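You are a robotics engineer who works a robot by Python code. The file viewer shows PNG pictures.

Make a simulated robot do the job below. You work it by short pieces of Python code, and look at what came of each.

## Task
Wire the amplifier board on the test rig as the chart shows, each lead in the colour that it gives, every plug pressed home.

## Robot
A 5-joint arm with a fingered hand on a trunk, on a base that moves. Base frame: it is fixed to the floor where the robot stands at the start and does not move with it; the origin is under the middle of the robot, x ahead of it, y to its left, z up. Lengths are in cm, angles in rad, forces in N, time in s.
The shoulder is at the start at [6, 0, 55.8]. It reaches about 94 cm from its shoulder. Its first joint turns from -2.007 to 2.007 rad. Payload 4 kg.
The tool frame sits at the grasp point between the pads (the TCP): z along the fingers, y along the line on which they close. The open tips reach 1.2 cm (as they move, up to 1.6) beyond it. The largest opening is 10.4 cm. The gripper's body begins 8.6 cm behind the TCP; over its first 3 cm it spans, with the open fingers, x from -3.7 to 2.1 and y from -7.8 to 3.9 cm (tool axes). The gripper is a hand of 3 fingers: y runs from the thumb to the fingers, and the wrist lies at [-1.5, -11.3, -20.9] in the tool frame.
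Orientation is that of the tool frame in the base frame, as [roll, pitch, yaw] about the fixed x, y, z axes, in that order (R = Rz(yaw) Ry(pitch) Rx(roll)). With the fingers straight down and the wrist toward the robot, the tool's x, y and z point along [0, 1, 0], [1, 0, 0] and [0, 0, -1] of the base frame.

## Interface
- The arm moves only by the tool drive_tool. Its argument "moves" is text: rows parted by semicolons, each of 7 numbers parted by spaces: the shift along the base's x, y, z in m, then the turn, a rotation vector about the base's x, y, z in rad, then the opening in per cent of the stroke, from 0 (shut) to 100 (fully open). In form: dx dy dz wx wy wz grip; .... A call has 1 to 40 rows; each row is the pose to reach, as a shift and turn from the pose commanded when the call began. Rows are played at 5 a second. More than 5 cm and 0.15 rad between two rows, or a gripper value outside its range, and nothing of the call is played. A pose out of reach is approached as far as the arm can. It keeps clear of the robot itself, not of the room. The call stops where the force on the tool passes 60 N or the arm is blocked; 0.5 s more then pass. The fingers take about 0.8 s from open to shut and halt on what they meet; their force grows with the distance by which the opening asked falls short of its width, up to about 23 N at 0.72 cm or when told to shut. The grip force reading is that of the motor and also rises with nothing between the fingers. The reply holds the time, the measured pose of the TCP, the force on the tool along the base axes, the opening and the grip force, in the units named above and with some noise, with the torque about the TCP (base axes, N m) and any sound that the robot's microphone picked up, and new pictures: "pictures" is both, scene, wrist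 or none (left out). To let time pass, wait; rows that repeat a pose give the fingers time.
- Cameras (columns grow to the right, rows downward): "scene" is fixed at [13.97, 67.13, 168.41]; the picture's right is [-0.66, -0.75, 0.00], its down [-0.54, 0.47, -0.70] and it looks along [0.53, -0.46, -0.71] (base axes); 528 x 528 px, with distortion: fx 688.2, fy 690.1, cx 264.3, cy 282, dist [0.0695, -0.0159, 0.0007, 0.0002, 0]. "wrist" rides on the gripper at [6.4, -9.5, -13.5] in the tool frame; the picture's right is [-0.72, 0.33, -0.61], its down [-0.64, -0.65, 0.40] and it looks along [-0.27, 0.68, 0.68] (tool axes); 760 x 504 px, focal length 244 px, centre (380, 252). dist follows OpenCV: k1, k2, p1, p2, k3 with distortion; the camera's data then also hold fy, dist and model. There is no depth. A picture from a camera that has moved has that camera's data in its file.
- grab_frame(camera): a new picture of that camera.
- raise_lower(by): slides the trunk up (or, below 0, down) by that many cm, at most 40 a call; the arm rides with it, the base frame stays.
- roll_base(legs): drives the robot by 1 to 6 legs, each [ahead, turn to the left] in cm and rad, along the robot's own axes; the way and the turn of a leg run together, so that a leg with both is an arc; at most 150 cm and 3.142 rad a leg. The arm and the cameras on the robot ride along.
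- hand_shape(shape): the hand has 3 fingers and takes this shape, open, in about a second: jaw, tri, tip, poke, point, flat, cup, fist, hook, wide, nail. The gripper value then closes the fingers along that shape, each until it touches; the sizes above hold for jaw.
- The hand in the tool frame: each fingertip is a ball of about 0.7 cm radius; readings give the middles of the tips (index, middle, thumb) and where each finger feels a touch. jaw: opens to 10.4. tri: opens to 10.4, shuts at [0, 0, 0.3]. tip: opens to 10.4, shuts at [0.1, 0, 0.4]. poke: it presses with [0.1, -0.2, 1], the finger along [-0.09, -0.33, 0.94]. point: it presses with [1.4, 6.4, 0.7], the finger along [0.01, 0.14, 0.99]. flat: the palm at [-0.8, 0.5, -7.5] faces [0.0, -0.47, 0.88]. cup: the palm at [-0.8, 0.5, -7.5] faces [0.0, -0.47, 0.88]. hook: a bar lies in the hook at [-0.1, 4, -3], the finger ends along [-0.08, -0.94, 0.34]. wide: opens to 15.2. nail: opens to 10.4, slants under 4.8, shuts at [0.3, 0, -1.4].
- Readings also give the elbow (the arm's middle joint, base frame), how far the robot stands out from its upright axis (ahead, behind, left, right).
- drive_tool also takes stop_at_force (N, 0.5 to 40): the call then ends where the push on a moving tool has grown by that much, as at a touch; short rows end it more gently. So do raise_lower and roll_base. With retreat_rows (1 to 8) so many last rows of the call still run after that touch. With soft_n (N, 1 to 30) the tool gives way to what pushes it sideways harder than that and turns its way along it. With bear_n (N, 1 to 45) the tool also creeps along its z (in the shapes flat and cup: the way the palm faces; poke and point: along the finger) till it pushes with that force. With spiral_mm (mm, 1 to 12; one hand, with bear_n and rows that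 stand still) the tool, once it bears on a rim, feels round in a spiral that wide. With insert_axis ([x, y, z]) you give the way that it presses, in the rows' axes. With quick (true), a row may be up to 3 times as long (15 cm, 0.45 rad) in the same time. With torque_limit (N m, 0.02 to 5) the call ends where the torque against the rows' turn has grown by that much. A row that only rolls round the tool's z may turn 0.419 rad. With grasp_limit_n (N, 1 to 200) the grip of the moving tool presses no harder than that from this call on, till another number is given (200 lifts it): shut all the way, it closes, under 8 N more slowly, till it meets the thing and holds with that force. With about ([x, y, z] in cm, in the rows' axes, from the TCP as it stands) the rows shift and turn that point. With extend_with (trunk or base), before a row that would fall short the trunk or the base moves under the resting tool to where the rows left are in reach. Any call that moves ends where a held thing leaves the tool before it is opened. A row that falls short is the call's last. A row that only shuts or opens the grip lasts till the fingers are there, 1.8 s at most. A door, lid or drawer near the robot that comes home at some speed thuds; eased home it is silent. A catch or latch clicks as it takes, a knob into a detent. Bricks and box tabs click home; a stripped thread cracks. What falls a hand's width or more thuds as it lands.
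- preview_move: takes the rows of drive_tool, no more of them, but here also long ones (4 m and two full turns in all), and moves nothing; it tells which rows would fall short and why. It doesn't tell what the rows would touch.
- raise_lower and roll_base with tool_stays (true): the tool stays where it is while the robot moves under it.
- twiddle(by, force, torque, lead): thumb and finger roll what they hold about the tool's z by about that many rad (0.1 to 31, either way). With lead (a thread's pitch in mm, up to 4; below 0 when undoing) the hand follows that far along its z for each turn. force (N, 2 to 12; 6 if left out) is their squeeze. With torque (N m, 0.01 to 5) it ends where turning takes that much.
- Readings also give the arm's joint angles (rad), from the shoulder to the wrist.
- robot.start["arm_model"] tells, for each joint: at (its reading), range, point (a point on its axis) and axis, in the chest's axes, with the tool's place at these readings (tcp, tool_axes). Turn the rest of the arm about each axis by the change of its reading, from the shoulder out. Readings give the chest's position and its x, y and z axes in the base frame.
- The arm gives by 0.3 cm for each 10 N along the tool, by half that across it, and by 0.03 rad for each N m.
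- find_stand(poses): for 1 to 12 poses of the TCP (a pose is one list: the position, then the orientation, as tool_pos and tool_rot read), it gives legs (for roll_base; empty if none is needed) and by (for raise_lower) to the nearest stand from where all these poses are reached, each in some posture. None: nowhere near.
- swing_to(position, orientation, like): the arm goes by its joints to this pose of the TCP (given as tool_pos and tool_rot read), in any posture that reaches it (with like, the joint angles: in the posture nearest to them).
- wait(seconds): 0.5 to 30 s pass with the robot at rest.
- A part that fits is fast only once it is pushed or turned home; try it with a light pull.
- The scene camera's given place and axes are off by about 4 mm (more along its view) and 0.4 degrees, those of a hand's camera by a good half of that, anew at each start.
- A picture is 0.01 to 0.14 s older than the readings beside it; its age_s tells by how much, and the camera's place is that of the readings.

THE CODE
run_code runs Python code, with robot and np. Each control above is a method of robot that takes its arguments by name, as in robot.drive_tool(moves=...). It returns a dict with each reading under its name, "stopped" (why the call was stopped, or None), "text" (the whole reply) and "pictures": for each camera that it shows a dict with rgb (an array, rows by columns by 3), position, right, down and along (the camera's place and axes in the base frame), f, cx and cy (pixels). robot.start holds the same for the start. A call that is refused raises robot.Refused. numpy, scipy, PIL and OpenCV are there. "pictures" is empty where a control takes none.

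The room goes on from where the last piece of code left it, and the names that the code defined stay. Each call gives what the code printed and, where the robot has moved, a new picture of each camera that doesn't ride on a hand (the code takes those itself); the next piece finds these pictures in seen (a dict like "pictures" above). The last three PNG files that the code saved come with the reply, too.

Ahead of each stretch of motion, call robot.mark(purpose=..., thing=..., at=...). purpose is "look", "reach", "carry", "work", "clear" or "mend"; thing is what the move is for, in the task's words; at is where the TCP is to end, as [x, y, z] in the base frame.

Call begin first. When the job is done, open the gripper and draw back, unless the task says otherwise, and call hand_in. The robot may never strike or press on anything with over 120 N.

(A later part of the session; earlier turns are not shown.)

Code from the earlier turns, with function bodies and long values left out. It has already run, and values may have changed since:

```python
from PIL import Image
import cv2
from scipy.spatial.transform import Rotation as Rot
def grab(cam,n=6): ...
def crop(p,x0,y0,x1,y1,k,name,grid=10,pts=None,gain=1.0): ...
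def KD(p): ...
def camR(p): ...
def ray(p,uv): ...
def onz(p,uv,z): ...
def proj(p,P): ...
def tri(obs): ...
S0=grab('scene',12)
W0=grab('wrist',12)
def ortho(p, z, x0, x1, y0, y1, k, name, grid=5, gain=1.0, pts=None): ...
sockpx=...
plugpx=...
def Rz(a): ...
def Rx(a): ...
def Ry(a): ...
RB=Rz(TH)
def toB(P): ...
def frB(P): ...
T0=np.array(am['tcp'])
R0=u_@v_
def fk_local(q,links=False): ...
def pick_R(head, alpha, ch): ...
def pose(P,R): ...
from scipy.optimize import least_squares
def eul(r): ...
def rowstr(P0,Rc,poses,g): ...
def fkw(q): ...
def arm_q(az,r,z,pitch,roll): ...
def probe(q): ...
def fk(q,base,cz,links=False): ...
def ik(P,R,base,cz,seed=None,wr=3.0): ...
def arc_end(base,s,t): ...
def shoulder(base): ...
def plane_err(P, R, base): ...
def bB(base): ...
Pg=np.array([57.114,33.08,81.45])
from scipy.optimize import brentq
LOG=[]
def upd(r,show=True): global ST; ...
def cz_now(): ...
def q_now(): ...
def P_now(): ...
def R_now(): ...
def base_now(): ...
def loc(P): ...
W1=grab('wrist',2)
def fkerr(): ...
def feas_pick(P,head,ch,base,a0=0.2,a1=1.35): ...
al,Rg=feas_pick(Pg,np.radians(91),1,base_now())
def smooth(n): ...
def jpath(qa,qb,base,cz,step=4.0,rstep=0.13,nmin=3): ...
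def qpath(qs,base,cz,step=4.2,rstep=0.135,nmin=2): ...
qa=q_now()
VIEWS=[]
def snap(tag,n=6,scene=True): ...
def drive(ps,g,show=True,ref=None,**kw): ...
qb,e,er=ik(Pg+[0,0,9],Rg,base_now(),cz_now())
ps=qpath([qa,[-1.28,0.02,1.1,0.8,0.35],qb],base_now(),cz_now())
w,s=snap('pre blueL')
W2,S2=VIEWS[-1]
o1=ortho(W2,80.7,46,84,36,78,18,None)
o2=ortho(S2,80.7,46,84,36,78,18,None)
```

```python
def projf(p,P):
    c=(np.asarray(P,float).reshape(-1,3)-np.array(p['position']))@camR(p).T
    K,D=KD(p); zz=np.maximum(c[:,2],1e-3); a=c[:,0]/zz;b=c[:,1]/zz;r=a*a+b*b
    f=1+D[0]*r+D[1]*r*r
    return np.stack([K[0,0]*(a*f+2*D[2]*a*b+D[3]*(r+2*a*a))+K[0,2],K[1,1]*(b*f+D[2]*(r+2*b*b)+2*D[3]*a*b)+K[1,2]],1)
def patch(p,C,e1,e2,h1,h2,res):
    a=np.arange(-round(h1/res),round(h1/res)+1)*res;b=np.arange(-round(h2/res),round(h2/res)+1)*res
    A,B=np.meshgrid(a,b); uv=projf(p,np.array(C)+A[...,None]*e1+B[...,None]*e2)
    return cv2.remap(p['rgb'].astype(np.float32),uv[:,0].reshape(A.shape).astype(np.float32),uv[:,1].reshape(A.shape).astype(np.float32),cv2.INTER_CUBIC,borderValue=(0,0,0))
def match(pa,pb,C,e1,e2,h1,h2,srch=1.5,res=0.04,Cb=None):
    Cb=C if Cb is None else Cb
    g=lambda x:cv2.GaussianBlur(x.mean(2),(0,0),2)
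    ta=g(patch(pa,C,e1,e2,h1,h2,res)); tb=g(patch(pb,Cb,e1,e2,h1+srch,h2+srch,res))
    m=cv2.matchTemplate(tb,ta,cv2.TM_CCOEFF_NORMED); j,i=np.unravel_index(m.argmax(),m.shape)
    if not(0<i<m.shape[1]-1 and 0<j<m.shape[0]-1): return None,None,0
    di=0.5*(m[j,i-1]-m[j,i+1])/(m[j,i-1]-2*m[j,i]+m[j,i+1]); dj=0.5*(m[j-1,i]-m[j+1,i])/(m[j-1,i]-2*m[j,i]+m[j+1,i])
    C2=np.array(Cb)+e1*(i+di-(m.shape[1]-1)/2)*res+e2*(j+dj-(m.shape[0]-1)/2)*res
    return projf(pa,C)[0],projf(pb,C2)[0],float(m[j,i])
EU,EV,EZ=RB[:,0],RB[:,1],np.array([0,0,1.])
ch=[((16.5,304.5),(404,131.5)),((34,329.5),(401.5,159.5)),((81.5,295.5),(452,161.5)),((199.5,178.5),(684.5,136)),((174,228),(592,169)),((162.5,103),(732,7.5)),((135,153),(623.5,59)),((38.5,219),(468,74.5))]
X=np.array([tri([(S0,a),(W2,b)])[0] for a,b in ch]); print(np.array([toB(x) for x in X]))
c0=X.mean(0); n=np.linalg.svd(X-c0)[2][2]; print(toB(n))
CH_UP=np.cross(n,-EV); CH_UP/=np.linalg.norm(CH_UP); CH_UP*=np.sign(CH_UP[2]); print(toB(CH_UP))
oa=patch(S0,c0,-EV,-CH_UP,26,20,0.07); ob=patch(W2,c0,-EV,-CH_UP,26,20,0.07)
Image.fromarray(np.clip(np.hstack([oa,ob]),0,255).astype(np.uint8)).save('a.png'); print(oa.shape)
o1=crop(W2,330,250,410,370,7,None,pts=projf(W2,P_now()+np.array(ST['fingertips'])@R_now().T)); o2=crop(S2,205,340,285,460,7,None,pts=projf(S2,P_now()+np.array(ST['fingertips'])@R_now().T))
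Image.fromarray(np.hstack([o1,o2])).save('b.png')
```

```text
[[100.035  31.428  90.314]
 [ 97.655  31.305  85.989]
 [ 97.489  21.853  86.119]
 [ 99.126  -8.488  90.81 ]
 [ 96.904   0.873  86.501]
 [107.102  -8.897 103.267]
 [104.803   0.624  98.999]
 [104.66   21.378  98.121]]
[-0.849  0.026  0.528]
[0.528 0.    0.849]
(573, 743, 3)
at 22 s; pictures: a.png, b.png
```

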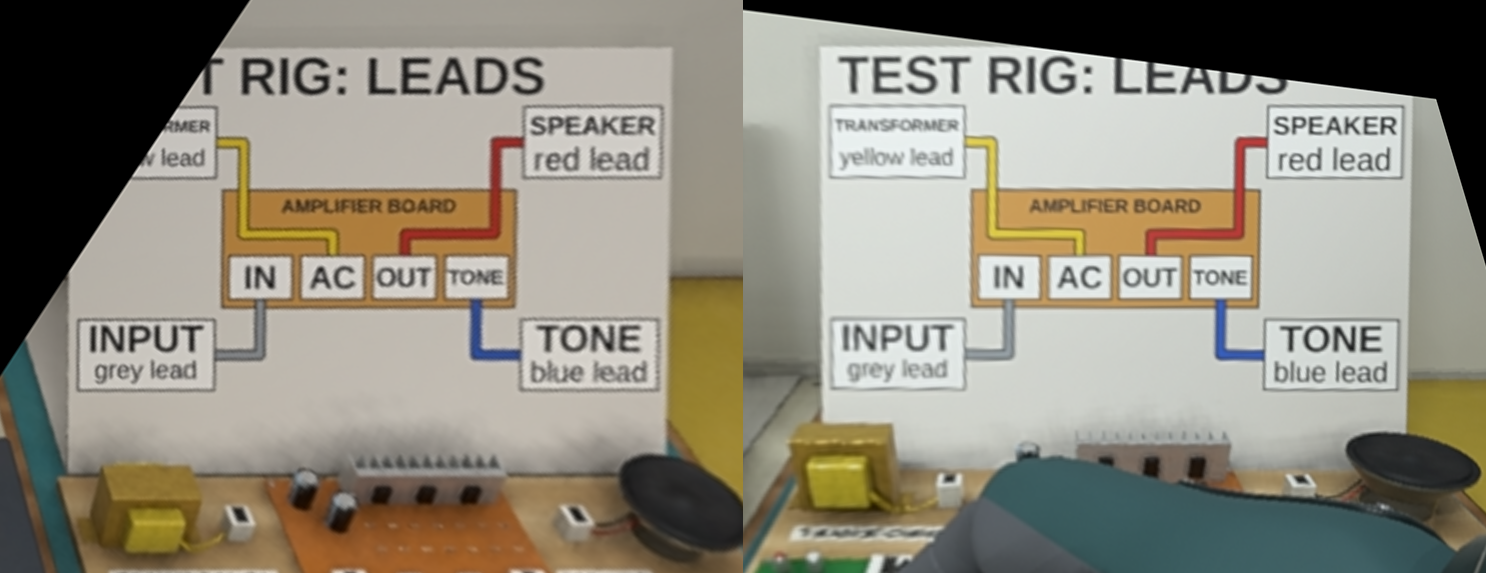

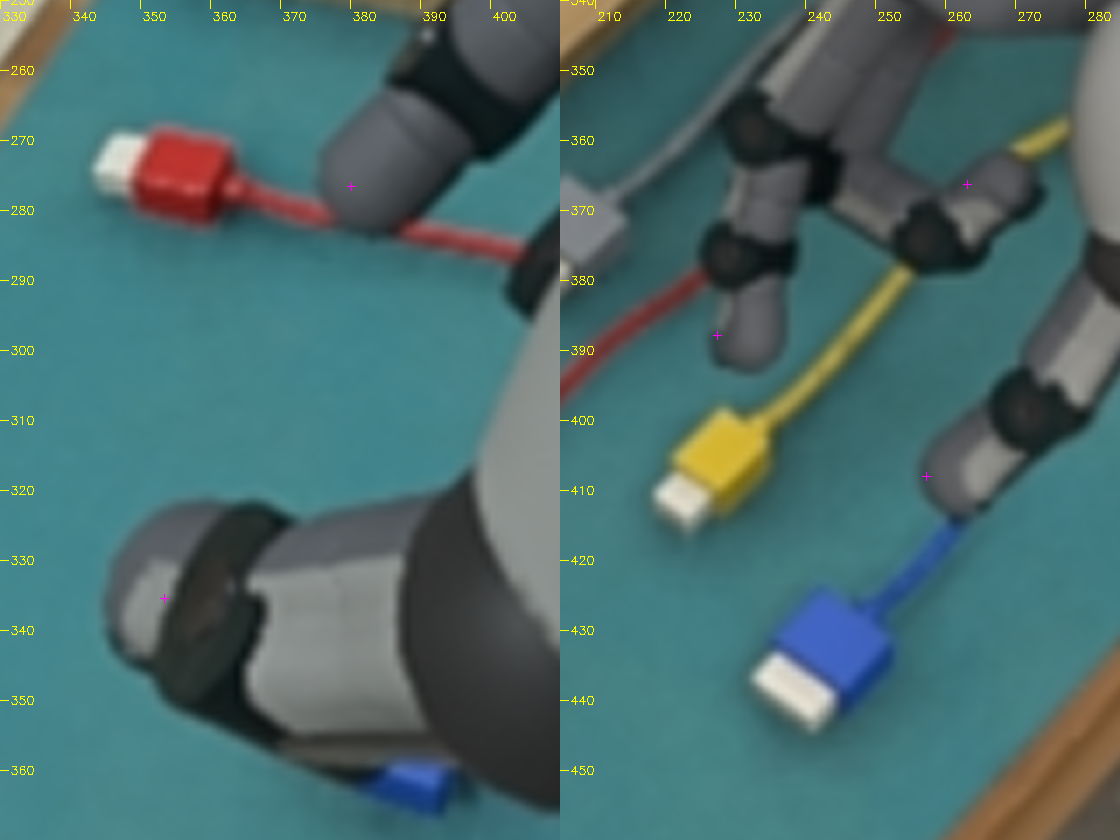

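```python
from scipy.ndimage import map_coordinates
def fit_circle(p,c,r,a0,a1,chan=lambda x:x[...,1]-x[...,0],span=2.5):
    im=chan(p['rgb']); c=np.array(c,float)
    for it in range(3):
        E=[]
        for a in np.radians(np.linspace(a0,a1,25)):
            d=np.array([np.cos(a),np.sin(a)]); t=np.linspace(r-span,r+span,41)
            v=map_coordinates(im,[c[1]+t*d[1],c[0]+t*d[0]],order=3,mode='nearest') if False else cv2.remap(im.astype(np.float32),(c[0]+t*d[0])[None].astype(np.float32),(c[1]+t*d[1])[None].astype(np.float32),cv2.INTER_CUBIC)[0]
            g=np.abs(np.gradient(v))**2; E.append(c+d*(g@t)/g.sum())
        E=np.array(E); s=least_squares(lambda x:np.linalg.norm(E-x,axis=1)-r,c,loss='soft_l1',f_scale=0.2); c=s.x
    return c,np.std(s.fun),np.mean(s.fun)
tp=P_now()+np.array(ST['fingertips'])@R_now().T
RT=[0.62,0.62,0.79]
def rpx(p,P,r): return r*p['f']/((P-p['position'])@p['along'])
f1=fit_circle(W2,(383.2,275.7),rpx(W2,tp[0],.62),60,235); f2=fit_circle(W2,(357.2,333.8),rpx(W2,tp[2],.79),130,270)
f3=fit_circle(S2,(232,388.2),rpx(S2,tp[0],.62),10,190); f4=fit_circle(S2,(262.5,407.8),rpx(S2,tp[2],.79),110,240)
print(f1,f2,f3,f4)
W0['P']=np.array(robot.start['tool_pos']);W0['R']=eul(robot.start['tool_rot']);W0['tag']='start'
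W1['P']=np.array(LOG[1]['tool_pos']);W1['R']=eul(LOG[1]['tool_rot']);W1['tag']='up'
for w in (W0,W1,W2): print(w['R'].T@(w['position']-w['P']),(camR(w)@w['R']).ravel())
TRACKS={}   # name -> list of (view, uv, sigma)
KNOWN={}
TRACKS['t_i2']=[(W2,f1[0],0.3),(S0,f3[0],0.3)];KNOWN['t_i2']=(W2,np.array(ST['fingertips'][0]))
TRACKS['t_t2']=[(W2,f2[0],0.5),(S0,f4[0],0.4)];KNOWN['t_t2']=(W2,np.array(ST['fingertips'][2]))
def chpt(px,py): return c0+(-EV)*(px-371)*0.07+(-CH_UP)*(py-286)*0.07
CHP={'RIG':(283,77,3.2,1.6),'LEA':(420,77,3.2,1.6),'spk':(592,142,3.5,2.6),'yl':(222,150,2.2,2),'red':(505,160,2,2.3),'amp':(368,212,4,1.6),'IN':(260,277,2.4,2.2),'AC':(332,277,2.4,2.2),'OUT':(404,277,2.4,2.2),'TO':(476,277,2.4,2.2),'inp':(146,354,4,2.6),'tone':(590,354,4,2.6),'grey':(240,345,2,1.6),'blue':(495,345,2,1.6)}
for k,(px,py,h1,h2) in CHP.items():
    a,b_,sc=match(S0,W2,chpt(px,py),-EV,-CH_UP,h1,h2)
    if sc>0.8: TRACKS['c_'+k]=[(S0,a,0.15),(W2,b_,0.15)]
    out=[k,round(sc,2)]
    for Wx in (W0,W1):
        uv=projf(Wx,[chpt(px+dx,py+dy) for dx in(-h1/.07,h1/.07) for dy in(-h2/.07,h2/.07)])
        if uv[:,1].max()<500 and uv[:,0].max()<600 and sc>0.8:
            a2,b2,sc2=match(S0,Wx,chpt(px,py),-EV,-CH_UP,h1,h2); out.append(round(sc2,2))
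            if sc2>0.75: TRACKS['c_'+k].append((Wx,b2,0.25))
    print(out)
HP={'inputlabel':([72.9,41.8,82.4],2.6,1.1),'boxlabel':([71.5,56.6,88],2.4,2.3),'translabel':([79.4,42.8,82.0],2.3,0.9)}
for k,(C,h1,h2) in HP.items():
    a,b_,sc=match(S0,W2,np.array(C),-EV,-EU,h1,h2,srch=2.0); print(k,sc,a,b_)
    if sc>0.6: TRACKS[k]=[(S0,a,0.2),(W2,b_,0.3)]
TRACKS['s_TRANS']=[(S0,np.array(sockpx['TRANS']),0.3),(W2,np.array([439.6,196.7]),0.3)]
TRACKS['matcorner']=[(S0,np.array([210.3,514.5]),0.6),(W2,np.array([269.3,359.3]),0.8)]
TRACKS['redL']=[(S0,np.array([164.6,433.5]),0.5),(W2,np.array([356.6,272.8]),0.7)]
crop(W2,570,195,630,230,12,'a.png')
```

```text
(array([382.345, 276.269]), np.float64(0.6285881719304787), np.float64(0.21537497087958624)) (array([356.855, 335.155]), np.float64(0.4920264125240907), np.float64(0.20224297987696857)) (array([231.381, 388.911]), np.float64(0.29899252073975324), np.float64(0.160193351322429)) (array([262.133, 407.539]), np.float64(0.11630311324414443), np.float64(0.035791351386178116))
[  6.342  -9.578 -13.618] [-0.72   0.327 -0.612 -0.641 -0.652  0.405 -0.266  0.684  0.679]
[  6.291  -9.402 -13.269] [-0.72   0.326 -0.613 -0.64  -0.652  0.406 -0.267  0.684  0.678]
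[  6.419  -9.41  -13.606] [-0.721  0.326 -0.612 -0.64  -0.653  0.405 -0.268  0.683  0.679]
['RIG', 0.99, 0.95, 0.96]
['LEA', 0.49]
['spk', 0.96]
['yl', 0.99, 0.94, 0.94]
['red', 0.99]
['amp', 0.96]
['IN', 0.98]
['AC', 0.99]
['OUT', 0.99]
['TO', 0.99]
['inp', 0.94]
['tone', 0.95]
['grey', 0.97]
['blue', 0.99]
inputlabel 0.955990731716156 [131.973 393.852] [386.433 233.193]
boxlabel 0.8913933038711548 [ 37.925 437.328] [296.654 186.719]
translabel 0.8075770139694214 [103.39  372.904] [399.953 212.262]
at 22 s; pictures: a.png
```

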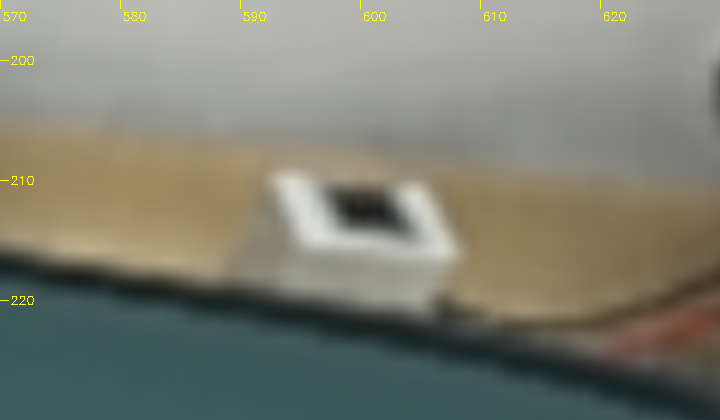

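```python
for i in range(3):
    p=robot.grab_frame(camera='wrist')['pictures']['wrist']; print(p['position'],p['along'])
print(R0.T@(W0['position']-(T0+np.array(robot.start['chest position']))))
RCT=camR(W0)@R0     # rows: camera axes in tool frame
u_,_,v_=np.linalg.svd(RCT+sum(camR(w)@w['R'] for w in(W0,W1,W2))); RCT=u_@v_
PCT=np.array([6.38,-9.47,-13.52])
def tool_of(w):
    R=camR(w).T@RCT; return np.array(w['position'])-R@PCT,R
for w in(W0,W1,W2): print(tool_of(w)[0]-w['P'])
TRACKS['s_SPK']=[(S0,np.array(sockpx['SPK']),0.3),(W2,np.array([600.6,212.6]),0.4)]
CAL=np.zeros(12)
def cal(p,x=None):
    x=CAL if x is None else x
    o=dict(p)
    if 'dist' in p:
        Rc_=camR(p); o['position']=np.array(p['position'])+Rc_.T@x[0:3]; Rn=Rot.from_rotvec(np.radians(x[3:6])).as_matrix()@Rc_
    else:
        Rc_=camR(p); o['position']=np.array(p['position'])+Rc_.T@x[6:9]; Rn=Rot.from_rotvec(np.radians(x[9:12])).as_matrix()@Rc_
    o['right'],o['down'],o['along']=Rn; return o
PRI=np.array([.4,.4,.8,.4,.4,.4,.25,.25,.4,.25,.25,.25])
def bundle(verbose=True,vsig=(0.03,0.03)):
    global CAL,PTS,VCOR
    names=list(TRACKS); free=[n for n in names if n not in KNOWN]
    wv=[]
    for n in names:
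        for v,_,_ in TRACKS[n]:
            if 'dist' not in v and not any(v is a for a in wv): wv.append(v)
    X0=np.concatenate([CAL,np.zeros(6*len(wv))]+[tri([(cal(v),tuple(uv)) for v,uv,_ in TRACKS[n]])[0] for n in free])
    o=12+6*len(wv)
    groups={}
    for n in names:
        for v,uv,sg in TRACKS[n]: groups.setdefault(id(v),[v,[],[],[]]); g=groups[id(v)]; g[1].append(n); g[2].append(uv); g[3].append(sg)
    kn={n:tool_of(KNOWN[n][0])[0]+tool_of(KNOWN[n][0])[1]@KNOWN[n][1] for n in KNOWN if n in TRACKS}
    def f(x,rep=False):
        P=dict(kn); P.update({n:x[o+3*i:o+3*i+3] for i,n in enumerate(free)})
        r=[x[:12]/PRI,(x[12:o].reshape(-1,6)/np.repeat(vsig,3)).ravel()]; R_={}
        for v,ns,uvs,sg in groups.values():
            xx=x[:12].copy()
            if 'dist' not in v:
                i=[k for k,a in enumerate(wv) if a is v][0]; xx[6:12]+=x[12+6*i:18+6*i]
            e=projf(cal(v,xx),np.array([P[n] for n in ns]))-np.array(uvs)
            r.append((e/np.array(sg)[:,None]).ravel())
            if rep:
                for n,ee in zip(ns,e): R_.setdefault(n,[]).append(np.round(ee,1).tolist())
        return (P,R_) if rep else np.concatenate(r)
    s=least_squares(f,X0,loss='soft_l1',f_scale=2.0)
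    CAL=s.x[:12].copy(); PTS,R_=f(s.x,True); VCOR={v['tag']:s.x[12+6*i:18+6*i] for i,v in enumerate(wv)}
    C=np.linalg.inv(s.jac.T@s.jac); sd=np.sqrt(np.diag(C))
    print('cal',CAL,'\nsd',sd[:12],'cost',s.cost,len(s.fun)-len(s.x))
    if verbose:
        for n in names:
            if verbose is True or n.startswith(verbose): print(n,toB(PTS[n]),sd[o+3*free.index(n):o+3*free.index(n)+3] if n in free else '',R_[n])
bundle()
```

```text
[ 48.79  26.16 104.59] [ 0.62   0.418 -0.664]
[ 48.79  26.16 104.59] [ 0.62   0.418 -0.664]
[ 48.79  26.16 104.59] [ 0.62   0.418 -0.664]
[  6.404  -9.496 -13.525]
[-0.025 -0.134 -0.044]
[ 0.253  0.06  -0.073]
[ 0.052 -0.025  0.079]
cal [ 0.076  0.334  0.628 -0.275  0.399 -0.272 -0.131 -0.087 -0.054  0.118  0.113  0.223] 
sd [0.211 0.277 0.423 0.157 0.123 0.118 0.056 0.051 0.09  0.112 0.121 0.05 ] cost 12.711856116376122 36
t_i2 [64.492 23.158 90.353]  [[0.4, -0.1], [0.5, 0.1]]
t_t2 [59.213 23.099 90.349]  [[-0.6, -0.4], [-0.1, 1.5]]
c_RIG [109.295  17.506 105.077] [0.238 0.071 0.156] [[-0.0, -0.0], [0.0, 0.0], [0.0, -0.0], [0.2, 0.0]]
c_spk [107.015  -4.111 101.129] [0.248 0.128 0.159] [[0.0, -0.0], [-0.1, 0.1]]
c_yl [106.766  21.707 100.635] [0.233 0.068 0.143] [[0.0, 0.0], [-0.0, -0.0], [-0.1, -0.0], [-0.1, 0.1]]
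c_red [106.391   1.939 100.029] [0.242 0.106 0.153] [[0.0, -0.0], [-0.0, 0.0]]
c_amp [104.572  11.466  96.856] [0.228 0.078 0.141] [[0.0, -0.0], [-0.0, 0.0]]
c_IN [102.294  18.965  92.89 ] [0.217 0.066 0.132] [[-0.0, 0.0], [0.0, -0.0]]
c_AC [102.283  13.927  92.9  ] [0.219 0.073 0.135] [[-0.0, 0.0], [0.0, -0.0]]
c_OUT [102.272   8.893  92.91 ] [0.223 0.085 0.138] [[-0.0, 0.0], [0.0, -0.0]]
c_TO [102.263   3.86   92.917] [0.229 0.1   0.141] [[-0.0, 0.0], [0.0, -0.0]]
c_inp [99.591 26.907 88.166] [0.207 0.067 0.128] [[-0.0, 0.0], [0.0, -0.0]]
c_tone [99.58  -4.228 88.178] [0.24  0.134 0.15 ] [[-0.0, 0.0], [0.0, -0.0]]
c_grey [99.913 20.316 88.708] [0.208 0.064 0.13 ] [[0.0, -0.0], [-0.0, 0.0]]
c_blue [99.904  2.43  88.725] [0.227 0.106 0.142] [[-0.0, 0.0], [0.0, -0.0]]
inputlabel [80.022 28.804 81.901] [0.124 0.054 0.117] [[-0.1, 0.1], [-0.0, -0.1]]
boxlabel [80.91  43.727 87.765] [0.133 0.105 0.114] [[-0.1, 0.1], [-0.0, -0.0]]
translabel [86.697 28.661 81.455] [0.158 0.06  0.131] [[-0.1, 0.1], [-0.0, -0.1]]
s_TRANS [90.122 22.624 83.254] [0.18  0.062 0.135] [[-0.0, 0.0], [0.0, -0.0]]
matcorner [58.715 34.869 79.854] [0.074 0.088 0.166] [[-0.0, 0.0], [-0.0, -0.0]]
redL [71.772 30.295 81.061] [0.13  0.076 0.176] [[-0.3, 0.6], [-0.2, -0.3]]
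s_SPK [90.231  0.135 83.184] [0.244 0.133 0.185] [[-0.1, 0.0], [0.1, -0.1]]
at 22 s; pictures: none, as the robot has not moved
```

```python
PCT=np.array([6.404,-9.496,-13.525])
bundle(verbose='s_')
# plug frame: columns w (width), t (thickness), d (tip direction); origin = middle of the body
def box_pts(c,h): return np.array([[c[0]+sx*h[0],c[1]+sy*h[1],c[2]+sz*h[2]] for sx in(-1,1) for sy in(-1,1) for sz in(-1,1)])
EDG=[(i,j) for i in range(8) for j in range(i+1,8) if bin(i^j).count('1')==1]
DIM={'wide':dict(W=1.9,T=1.0,L=1.6,w=1.5,t=0.55,l=0.8),'narrow':dict(W=1.3,T=1.0,L=1.6,w=0.9,t=0.6,l=0.8)}
def plug_boxes(D): return [((0,0,0),(D['W']/2,D['T']/2,D['L']/2)),((0,0,D['L']/2+D['l']/2),(D['w']/2,D['t']/2,D['l']/2))]
def flatR(head):
    d=RB@np.array([np.cos(head),np.sin(head),0]); t=EZ; return np.array([np.cross(t,d),t,d]).T
def overlay(p,objs,cen,half,k,gain=1.0,marks=None):
    c=projf(p,cen)[0]; x0,y0=int(c[0]-half),int(c[1]-half)
    o=crop(p,x0,y0,x0+2*half,y0+2*half,k,None,gain=gain,pts=None if marks is None else projf(p,marks))
    for P,R,boxes,col in objs:
        for c_,h in boxes:
            V=np.array(P)+box_pts(c_,h)@R.T; uv=(projf(p,V)-[x0,y0])*k
            cl=R.T@(np.array(p['position'])-P)-np.array(c_)
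            for i,j in EDG:
                vis=False
                for ax in range(3):
                    bit=4>>ax
                    if (i&bit)==(j&bit):
                        sgn=1 if i&bit else -1
                        if sgn*cl[ax]>h[ax]: vis=True
                if vis: cv2.line(o,tuple((uv[i]*16).round().astype(int).tolist()),tuple((uv[j]*16).round().astype(int).tolist()),col,1,cv2.LINE_AA,4)
    return o
def save(ims,name,cols=None):
    cols=cols or len(ims); h=max(i.shape[0] for i in ims); w=max(i.shape[1] for i in ims)
    ims=[np.pad(i,((0,h-i.shape[0]),(0,w-i.shape[1]),(0,0))) for i in ims]
    while len(ims)%cols: ims.append(np.zeros_like(ims[0]))
    Image.fromarray(np.vstack([np.hstack(ims[i:i+cols]) for i in range(0,len(ims),cols)])).save(name)
ZT=80.05
Sc=cal(S0); ims=[]
for k,v in plugpx.items():
    P=onz(Sc,v,ZT+1.0)-[0,0,0.5]; print(k,toB(P))
    D=DIM['wide' if k[0] in 'gb' else 'narrow']
    ims.append(overlay(Sc,[(P,flatR(np.radians(90 if k[-1]=='L' else -90)),plug_boxes(D),(255,0,255))],P,16,12))
save(ims,'a.png',4)
P=onz(Sc,plugpx['red L'],ZT+1.0)-[0,0,0.5]
save([overlay(cal(W2),[(P,flatR(np.radians(90)),plug_boxes(DIM['narrow']),(255,0,255))],P,18,16)],'b.png')
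```

```text
cal [ 0.052  0.332  0.645 -0.278  0.391 -0.269 -0.109 -0.092 -0.039  0.135  0.114  0.219] 
sd [0.211 0.277 0.424 0.157 0.122 0.118 0.056 0.051 0.091 0.112 0.121 0.05 ] cost 12.631424579690062 36
s_TRANS [90.149 22.608 83.231] [0.18  0.062 0.135] [[-0.0, 0.0], [0.0, -0.0]]
s_SPK [90.26   0.113 83.16 ] [0.244 0.133 0.185] [[-0.1, 0.0], [0.1, -0.1]]
grey L [74.627 18.207 80.55 ]
grey R [74.215 -8.11  80.55 ]
red L [71.743 30.317 80.55 ]
red R [71.722  4.031 80.55 ]
yel L [67.829 20.798 80.55 ]
yel R [67.778 -5.536 80.55 ]
blue L [62.947 22.837 80.55 ]
blue R [63.05  -3.502 80.55 ]
at 22 s; pictures: a.png, b.png
```

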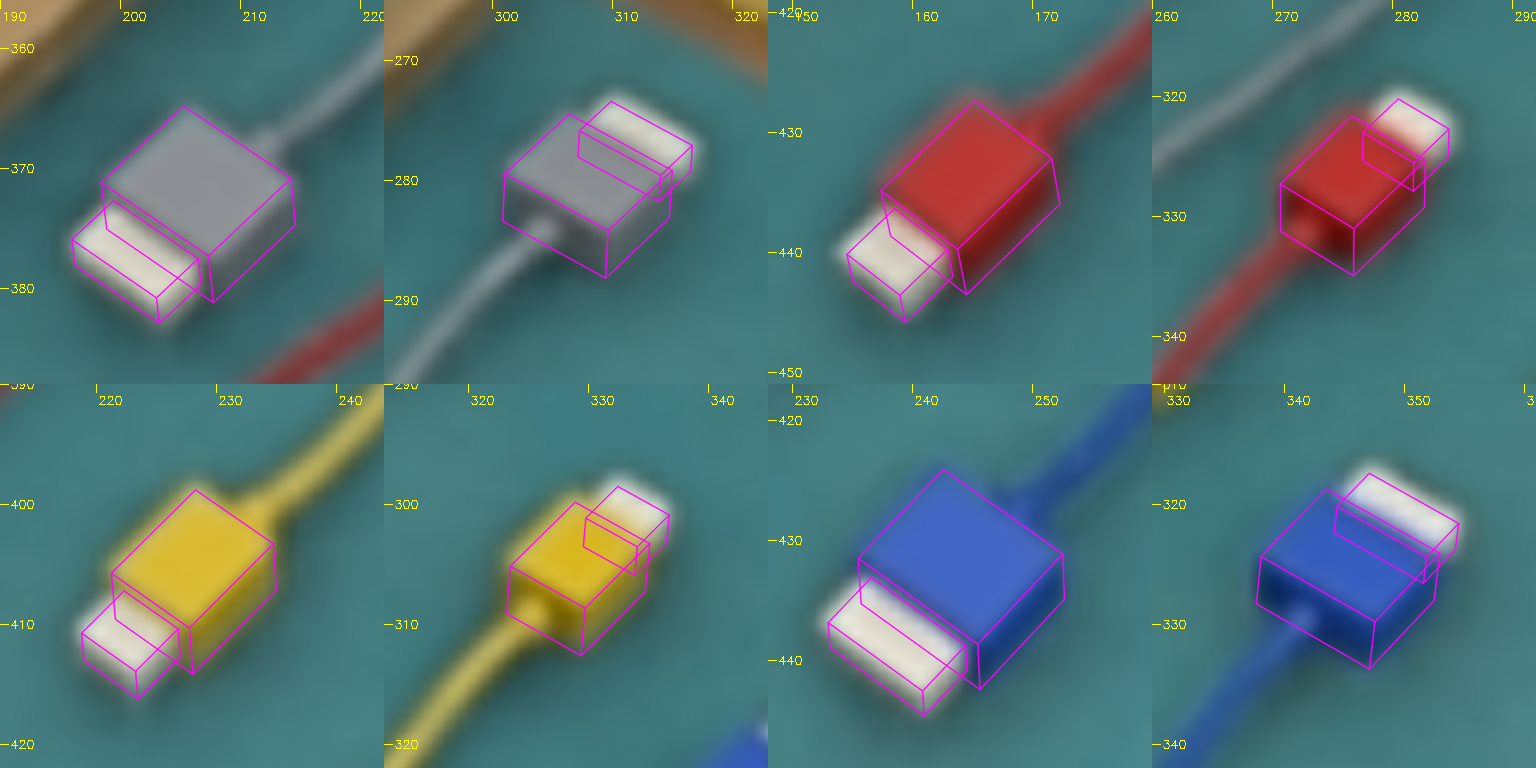

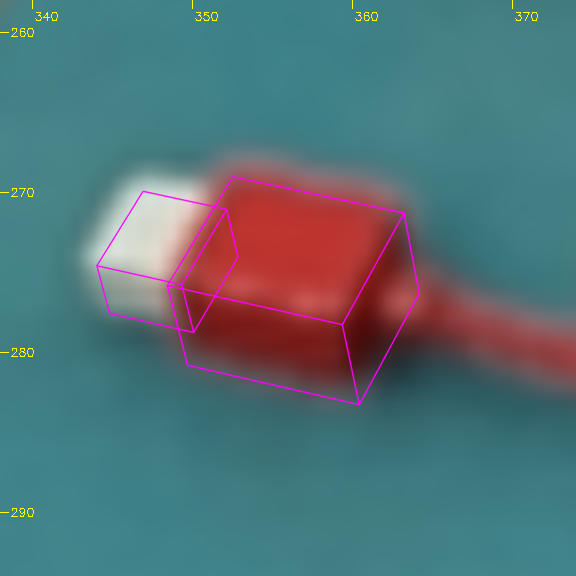

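```python
def tool_now():
    w=robot.grab_frame(camera='wrist')['pictures']['wrist']; return tool_of(w)
def lin(Pa,Ra,Pb,Rb,step=3.5,rstep=0.12,nmin=1):
    rv=Rot.from_matrix(Rb@Ra.T).as_rotvec()
    n=max(nmin,int(np.ceil(1.3*max(np.linalg.norm(Pb-Pa)/step,np.linalg.norm(rv)/rstep))))
    return [(Pa+(Pb-Pa)*t,Rot.from_rotvec(rv*t).as_matrix()@Ra) for t in smooth(n)]
PIN=np.array([0,0,0.36])
def grasp_pose(C,head,ch,base,h=0.81,back=0.05,a0=0.2,a1=1.35):
    d=flatR(head)[:,2]; G=np.array([C[0],C[1],ZT+h])-d*back
    al=brentq(lambda a:plane_err(G-pick_R(head,a,ch)@PIN,pick_R(head,a,ch),base),a0,a1)
    R=pick_R(head,al,ch); return G-R@PIN,R,al
Cb=frB([62.97,22.85,80.55])
Pg,Rg,al=grasp_pose(Cb,np.radians(91),1,base_now()); print(Pg,np.degrees(al))
ref=tool_now()
drive(lin(*ref,Pg+[0,0,2.0],Rg),34,ref=ref)
P,R=tool_now(); print(P-Pg,np.degrees(Rot.from_matrix(R@Rg.T).as_rotvec()))
w,s=snap('low blueL')
def tips_w(w): 
    P,R=tool_of(w); return P+w['tips']@R.T
DIM={'wide':dict(W=2.0,T=1.0,L=1.6,w=1.6,t=0.6,l=0.8),'narrow':dict(W=1.4,T=1.0,L=1.6,w=1.0,t=0.6,l=0.8)}
ob=[(Cb,flatR(np.radians(91)),plug_boxes(DIM['wide']),(255,0,255))]
save([overlay(cal(w),ob,Cb+[0,0,1],48,8,marks=tips_w(w)),overlay(cal(s),ob,Cb+[0,0,1],32,12,marks=tips_w(w))],'a.png')
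crop(w,0,0,760,504,2,'b.png',grid=50)
```

```text
[58.275 32.842 81.123] 43.164608217008755
t: 22.7
tool_pos: [58.19, 33.15, 82.89]
tool_rot: [-3.136, -0.754, 1.756]
force: [0.5, 0.0, 0.1]
torque: [0.0, 0.03, 0.01]
width: 3.64
gripper_force: 0.0
shape: tip
fingertips: [[-0.02, 2.53, 0.38], [-0.96, -0.35, -4.68], [0.02, -2.52, 0.27]]
joint angles: [-1.613, 0.339, 0.0, 2.297, 0.0, -0.44, 1.002]
elbow: [37.92, -0.29, 126.51]
joints allow a turn about the tool's z of: [0.0, 0.0]
trunk travel left (down, up): [-47.1, 51.9]
robot x, y, heading: [24.37, -8.5, -0.68]
stands out: [28.6, 28.6, 57.2, 32.6]
chest position: [24.25, -8.52, 95.63]
chest axes: [[0.7741, -0.6331, 0.0], [0.6331, 0.7741, -0.0002], [0.0001, 0.0001, 1.0]]
[0.11  0.212 1.733] [-0.162  0.206  0.133]
at 23 s; pictures: scene, a.png, b.png
```

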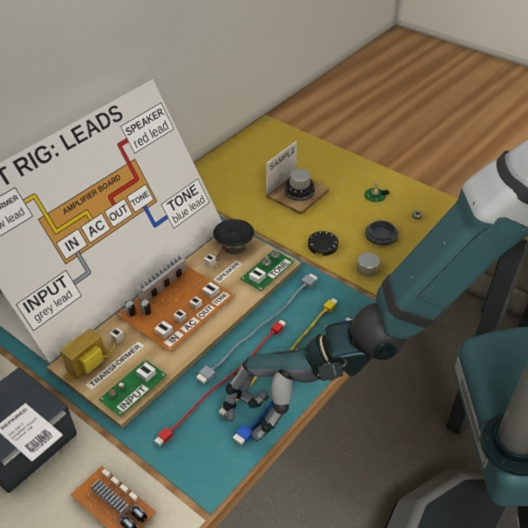

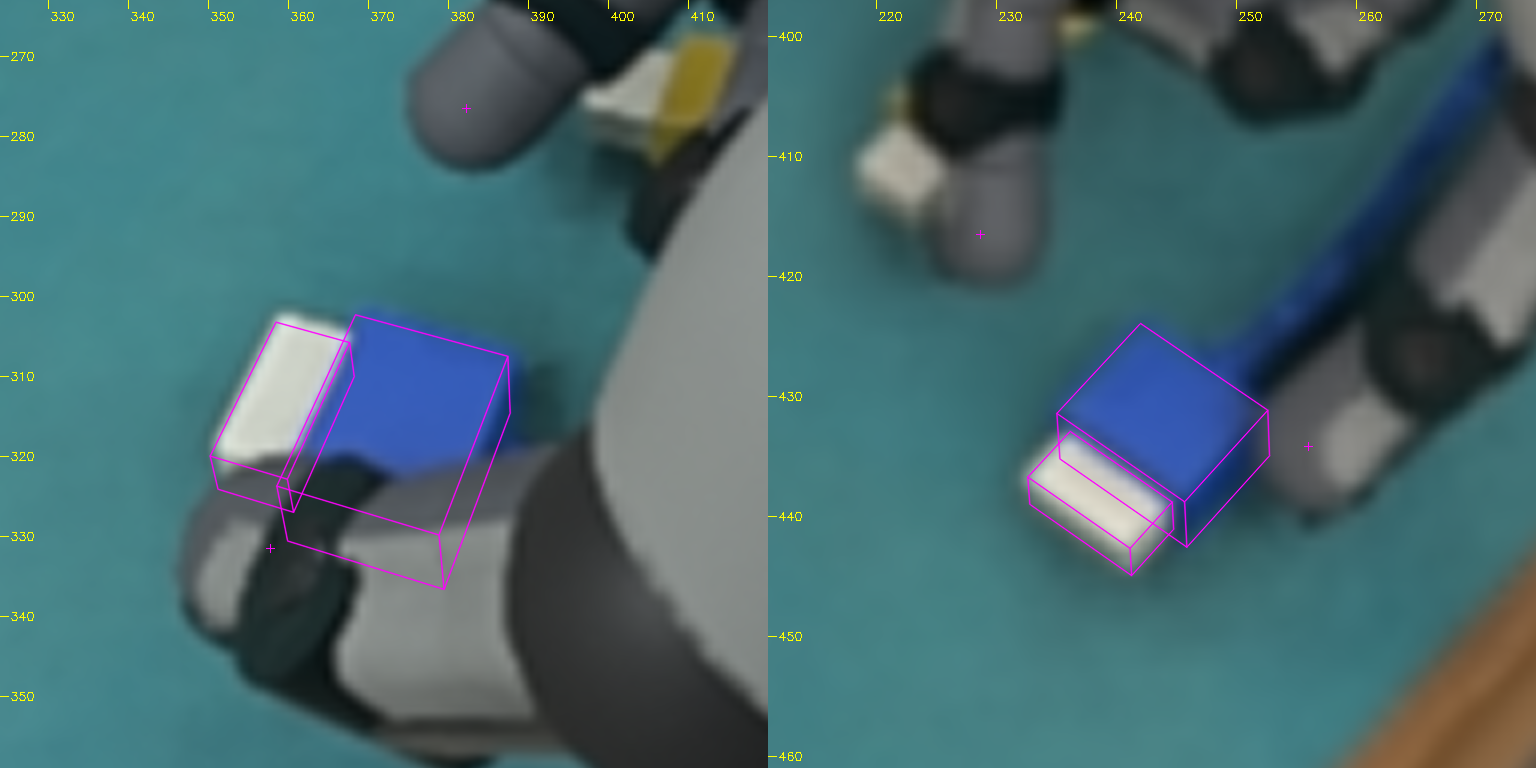

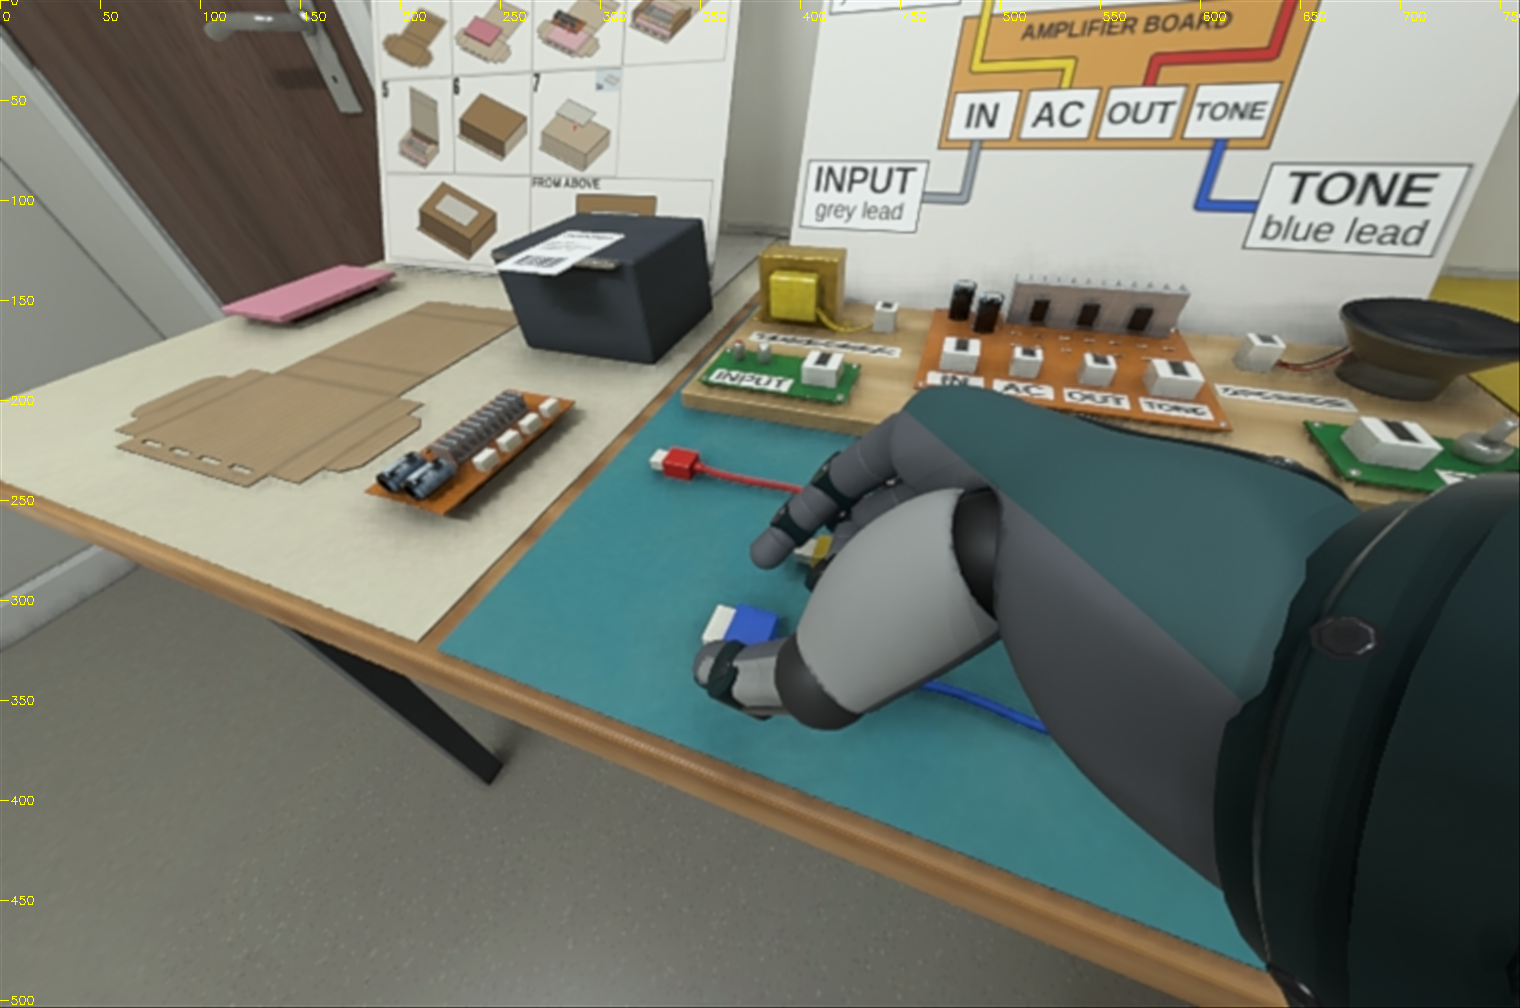

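```python
W3,S3=VIEWS[-1]
P,R=tool_now(); print(P-Pg,tool_of(W3)[0]-Pg)
SOCK={k:onz(cal(S0),v,83.2) for k,v in sockpx.items()}
ims=[]
for k in SOCK:
    ims.append(overlay(cal(W3),[],SOCK[k]-[0,0,0.4],24 if k!='TONE2' else 32,8 if k!='TONE2' else 6,marks=SOCK[k],gain=0.9))
for k in SOCK:
    ims.append(overlay(cal(S0),[],SOCK[k]-[0,0,0.4],12,16,marks=SOCK[k],gain=0.9))
save(ims,'a.png',4)
```

```text
[0.11  0.212 1.733] [0.11  0.212 1.733]
at 23 s; pictures: a.png
```

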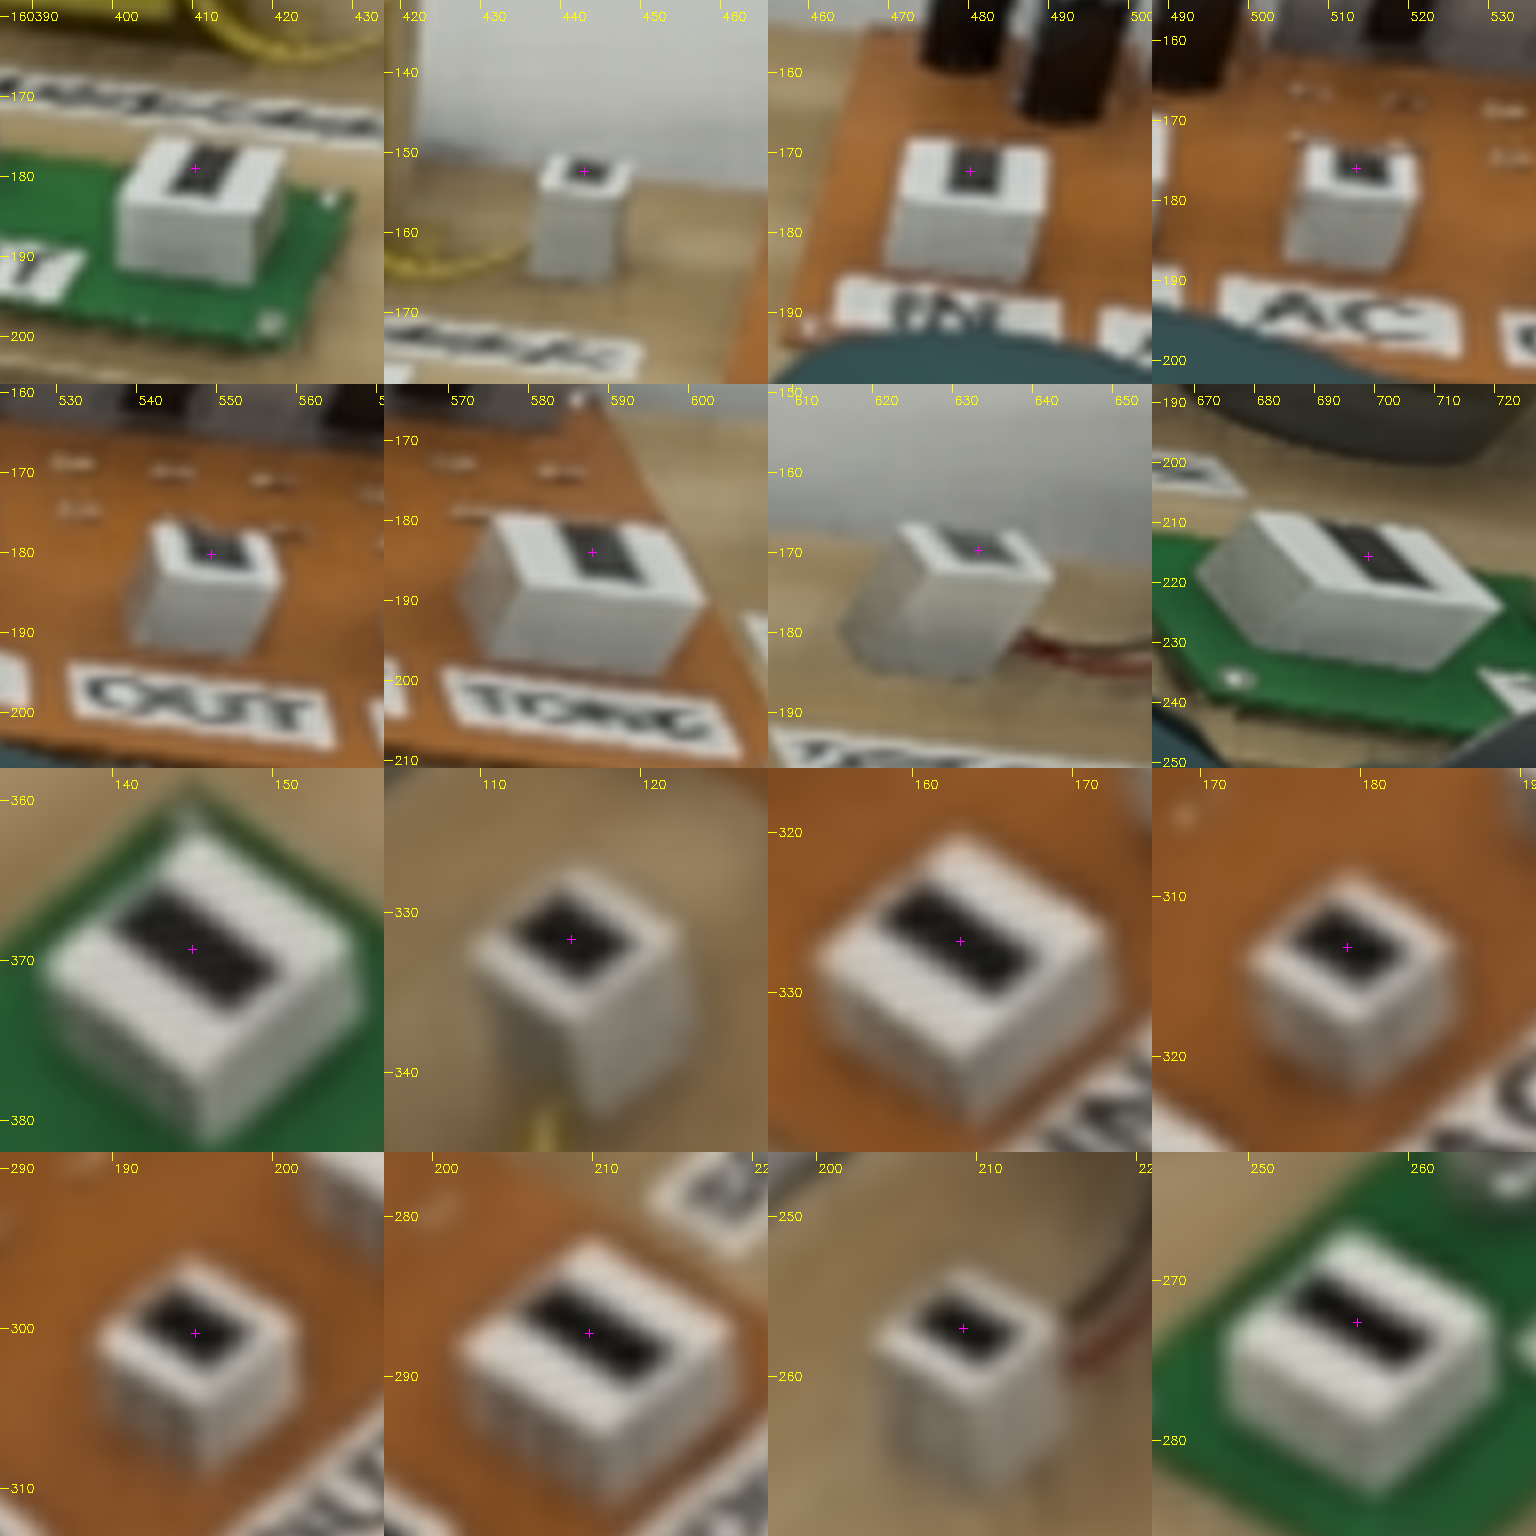

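```python
ref=tool_now()
ps=[(Pg+[0,0,z],Rg) for z in(1.0,0.45,0.25,0.12,0.0,-0.08,-0.16)]
drive(ps,34,ref=ref,stop_at_force=2.5)
P,R=tool_now(); print(P-Pg,np.degrees(Rot.from_matrix(R@Rg.T).as_rotvec()))
w,s=snap('at blueL')
print([toB(t) for t in tips_w(w)])
save([overlay(cal(w),ob,Cb+[0,0,0.5],48,8,marks=tips_w(w)),overlay(cal(s),ob,Cb+[0,0,0.5],32,12,marks=tips_w(w))],'a.png')
```

```text
t: 24.5
tool_pos: [58.07, 32.76, 81.16]
tool_rot: [-3.138, -0.752, 1.755]
force: [0.0, 0.3, 1.1]
torque: [-0.03, 0.01, 0.01]
width: 3.64
gripper_force: 0.0
shape: tip
fingertips: [[-0.02, 2.53, 0.38], [-0.96, -0.35, -4.68], [0.02, -2.52, 0.27]]
touch: [-, -, [-0.48, -2.71, 1.07]]
joint angles: [-1.611, 0.382, 0.0, 2.307, 0.0, -0.494, 1.002]
elbow: [38.39, 0.27, 125.48]
joints allow a turn about the tool's z of: [0.0, 0.0]
trunk travel left (down, up): [-47.1, 51.9]
robot x, y, heading: [24.37, -8.5, -0.68]
stands out: [28.6, 28.6, 56.9, 32.6]
chest position: [24.25, -8.52, 95.63]
chest axes: [[0.7741, -0.6331, 0.0], [0.6331, 0.7741, -0.0001], [0.0001, 0.0001, 1.0]]
[-0.088 -0.062  0.01 ] [-0.203  0.196  0.042]
[array([65.402, 22.798, 80.831]), array([62.61 , 18.608, 83.902]), array([60.354, 22.661, 80.959])]
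at 24 s; pictures: scene, a.png
```

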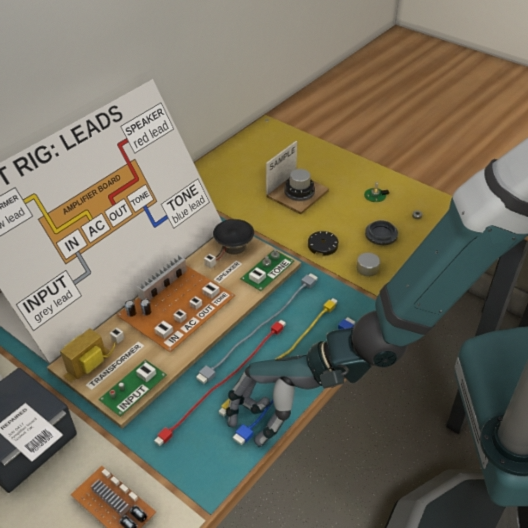

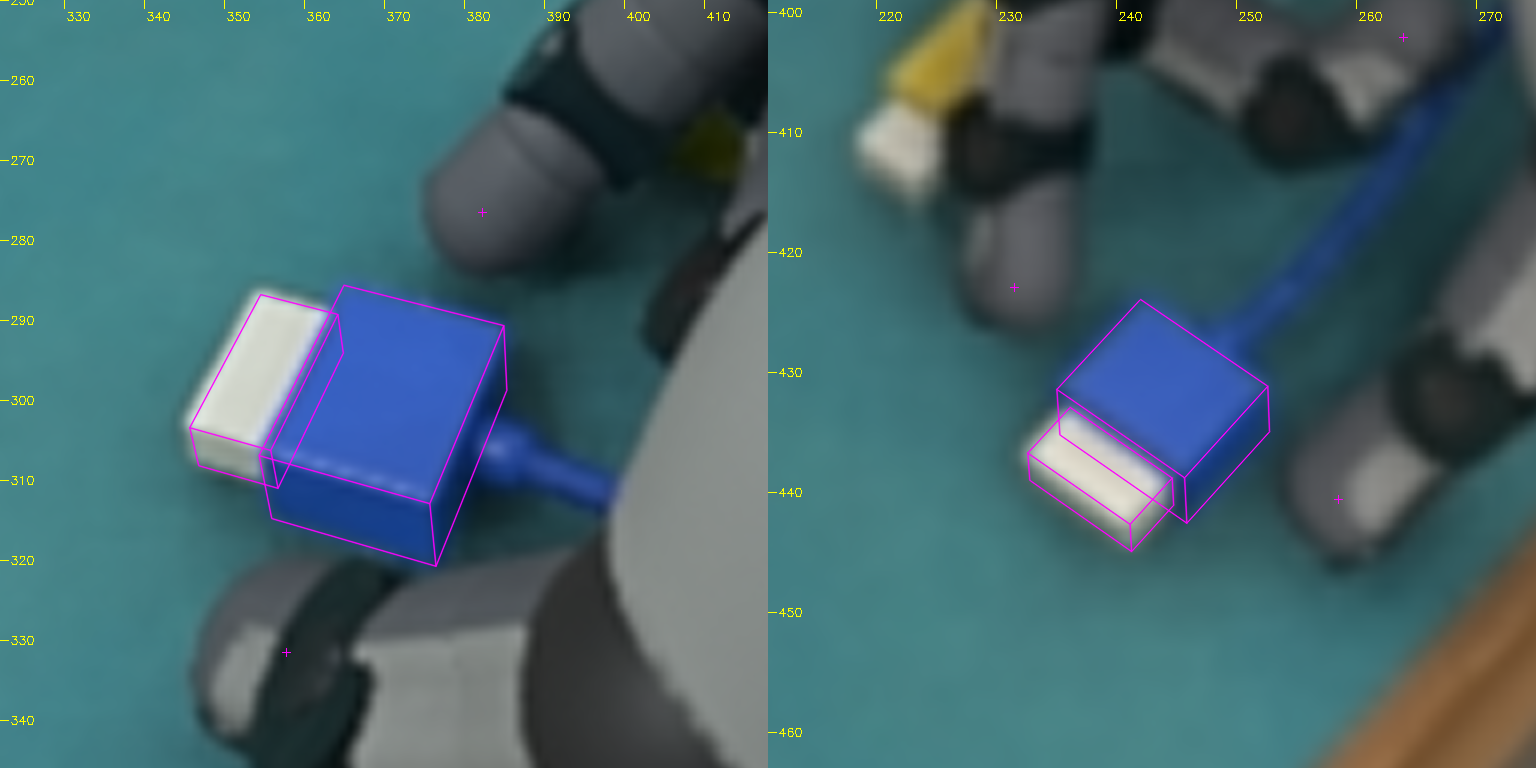

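```python
def rel(rows,show=True,**kw):
    # rows: list of (shift cm [base], rotvec, grip)
    return upd(robot.drive_tool(moves='; '.join(' '.join('%.5f'%x for x in list(np.array(s_,float)/100)+list(r_))+' %.1f'%g for s_,r_,g in rows),**kw),show)
Z3=[0,0,0]
rel([(Z3,Z3,22),(Z3,Z3,0)])
w,s=snap('shut blueL')
print([toB(t) for t in tips_w(w)])
save([overlay(cal(w),ob,Cb+[0,0,0.5],48,8,marks=tips_w(w)),overlay(cal(s),ob,Cb+[0,0,0.5],32,12,marks=tips_w(w))],'a.png')
```

```text
t: 25.8
tool_pos: [58.08, 32.77, 81.13]
tool_rot: [-3.138, -0.752, 1.755]
force: [0.0, 0.0, -0.5]
mean force: [-0.05, 0.03, 0.2]
torque: [-0.01, 0.01, 0.05]
width: 2.1
gripper_force: 15.1
shape: tip
fingertips: [[0.1, 1.38, 0.31], [-0.89, -0.37, -5.3], [0.01, -1.44, 0.19]]
touch: [[0.14, 1.03, 0.27], -, [-0.04, -1.0, 0.24]]
joint angles: [-1.611, 0.382, 0.0, 2.307, 0.0, -0.494, 1.002]
elbow: [38.39, 0.27, 125.48]
joints allow a turn about the tool's z of: [0.0, 0.0]
trunk travel left (down, up): [-47.1, 51.9]
robot x, y, heading: [24.37, -8.5, -0.68]
stands out: [28.6, 28.6, 56.2, 32.6]
chest position: [24.25, -8.51, 95.63]
chest axes: [[0.7741, -0.633, 0.0], [0.633, 0.7741, -0.0002], [0.0001, 0.0002, 1.0]]
[array([64.262, 22.821, 80.936]), array([62.609, 18.241, 84.372]), array([61.445, 22.622, 80.974])]
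at 26 s; pictures: scene, a.png
```

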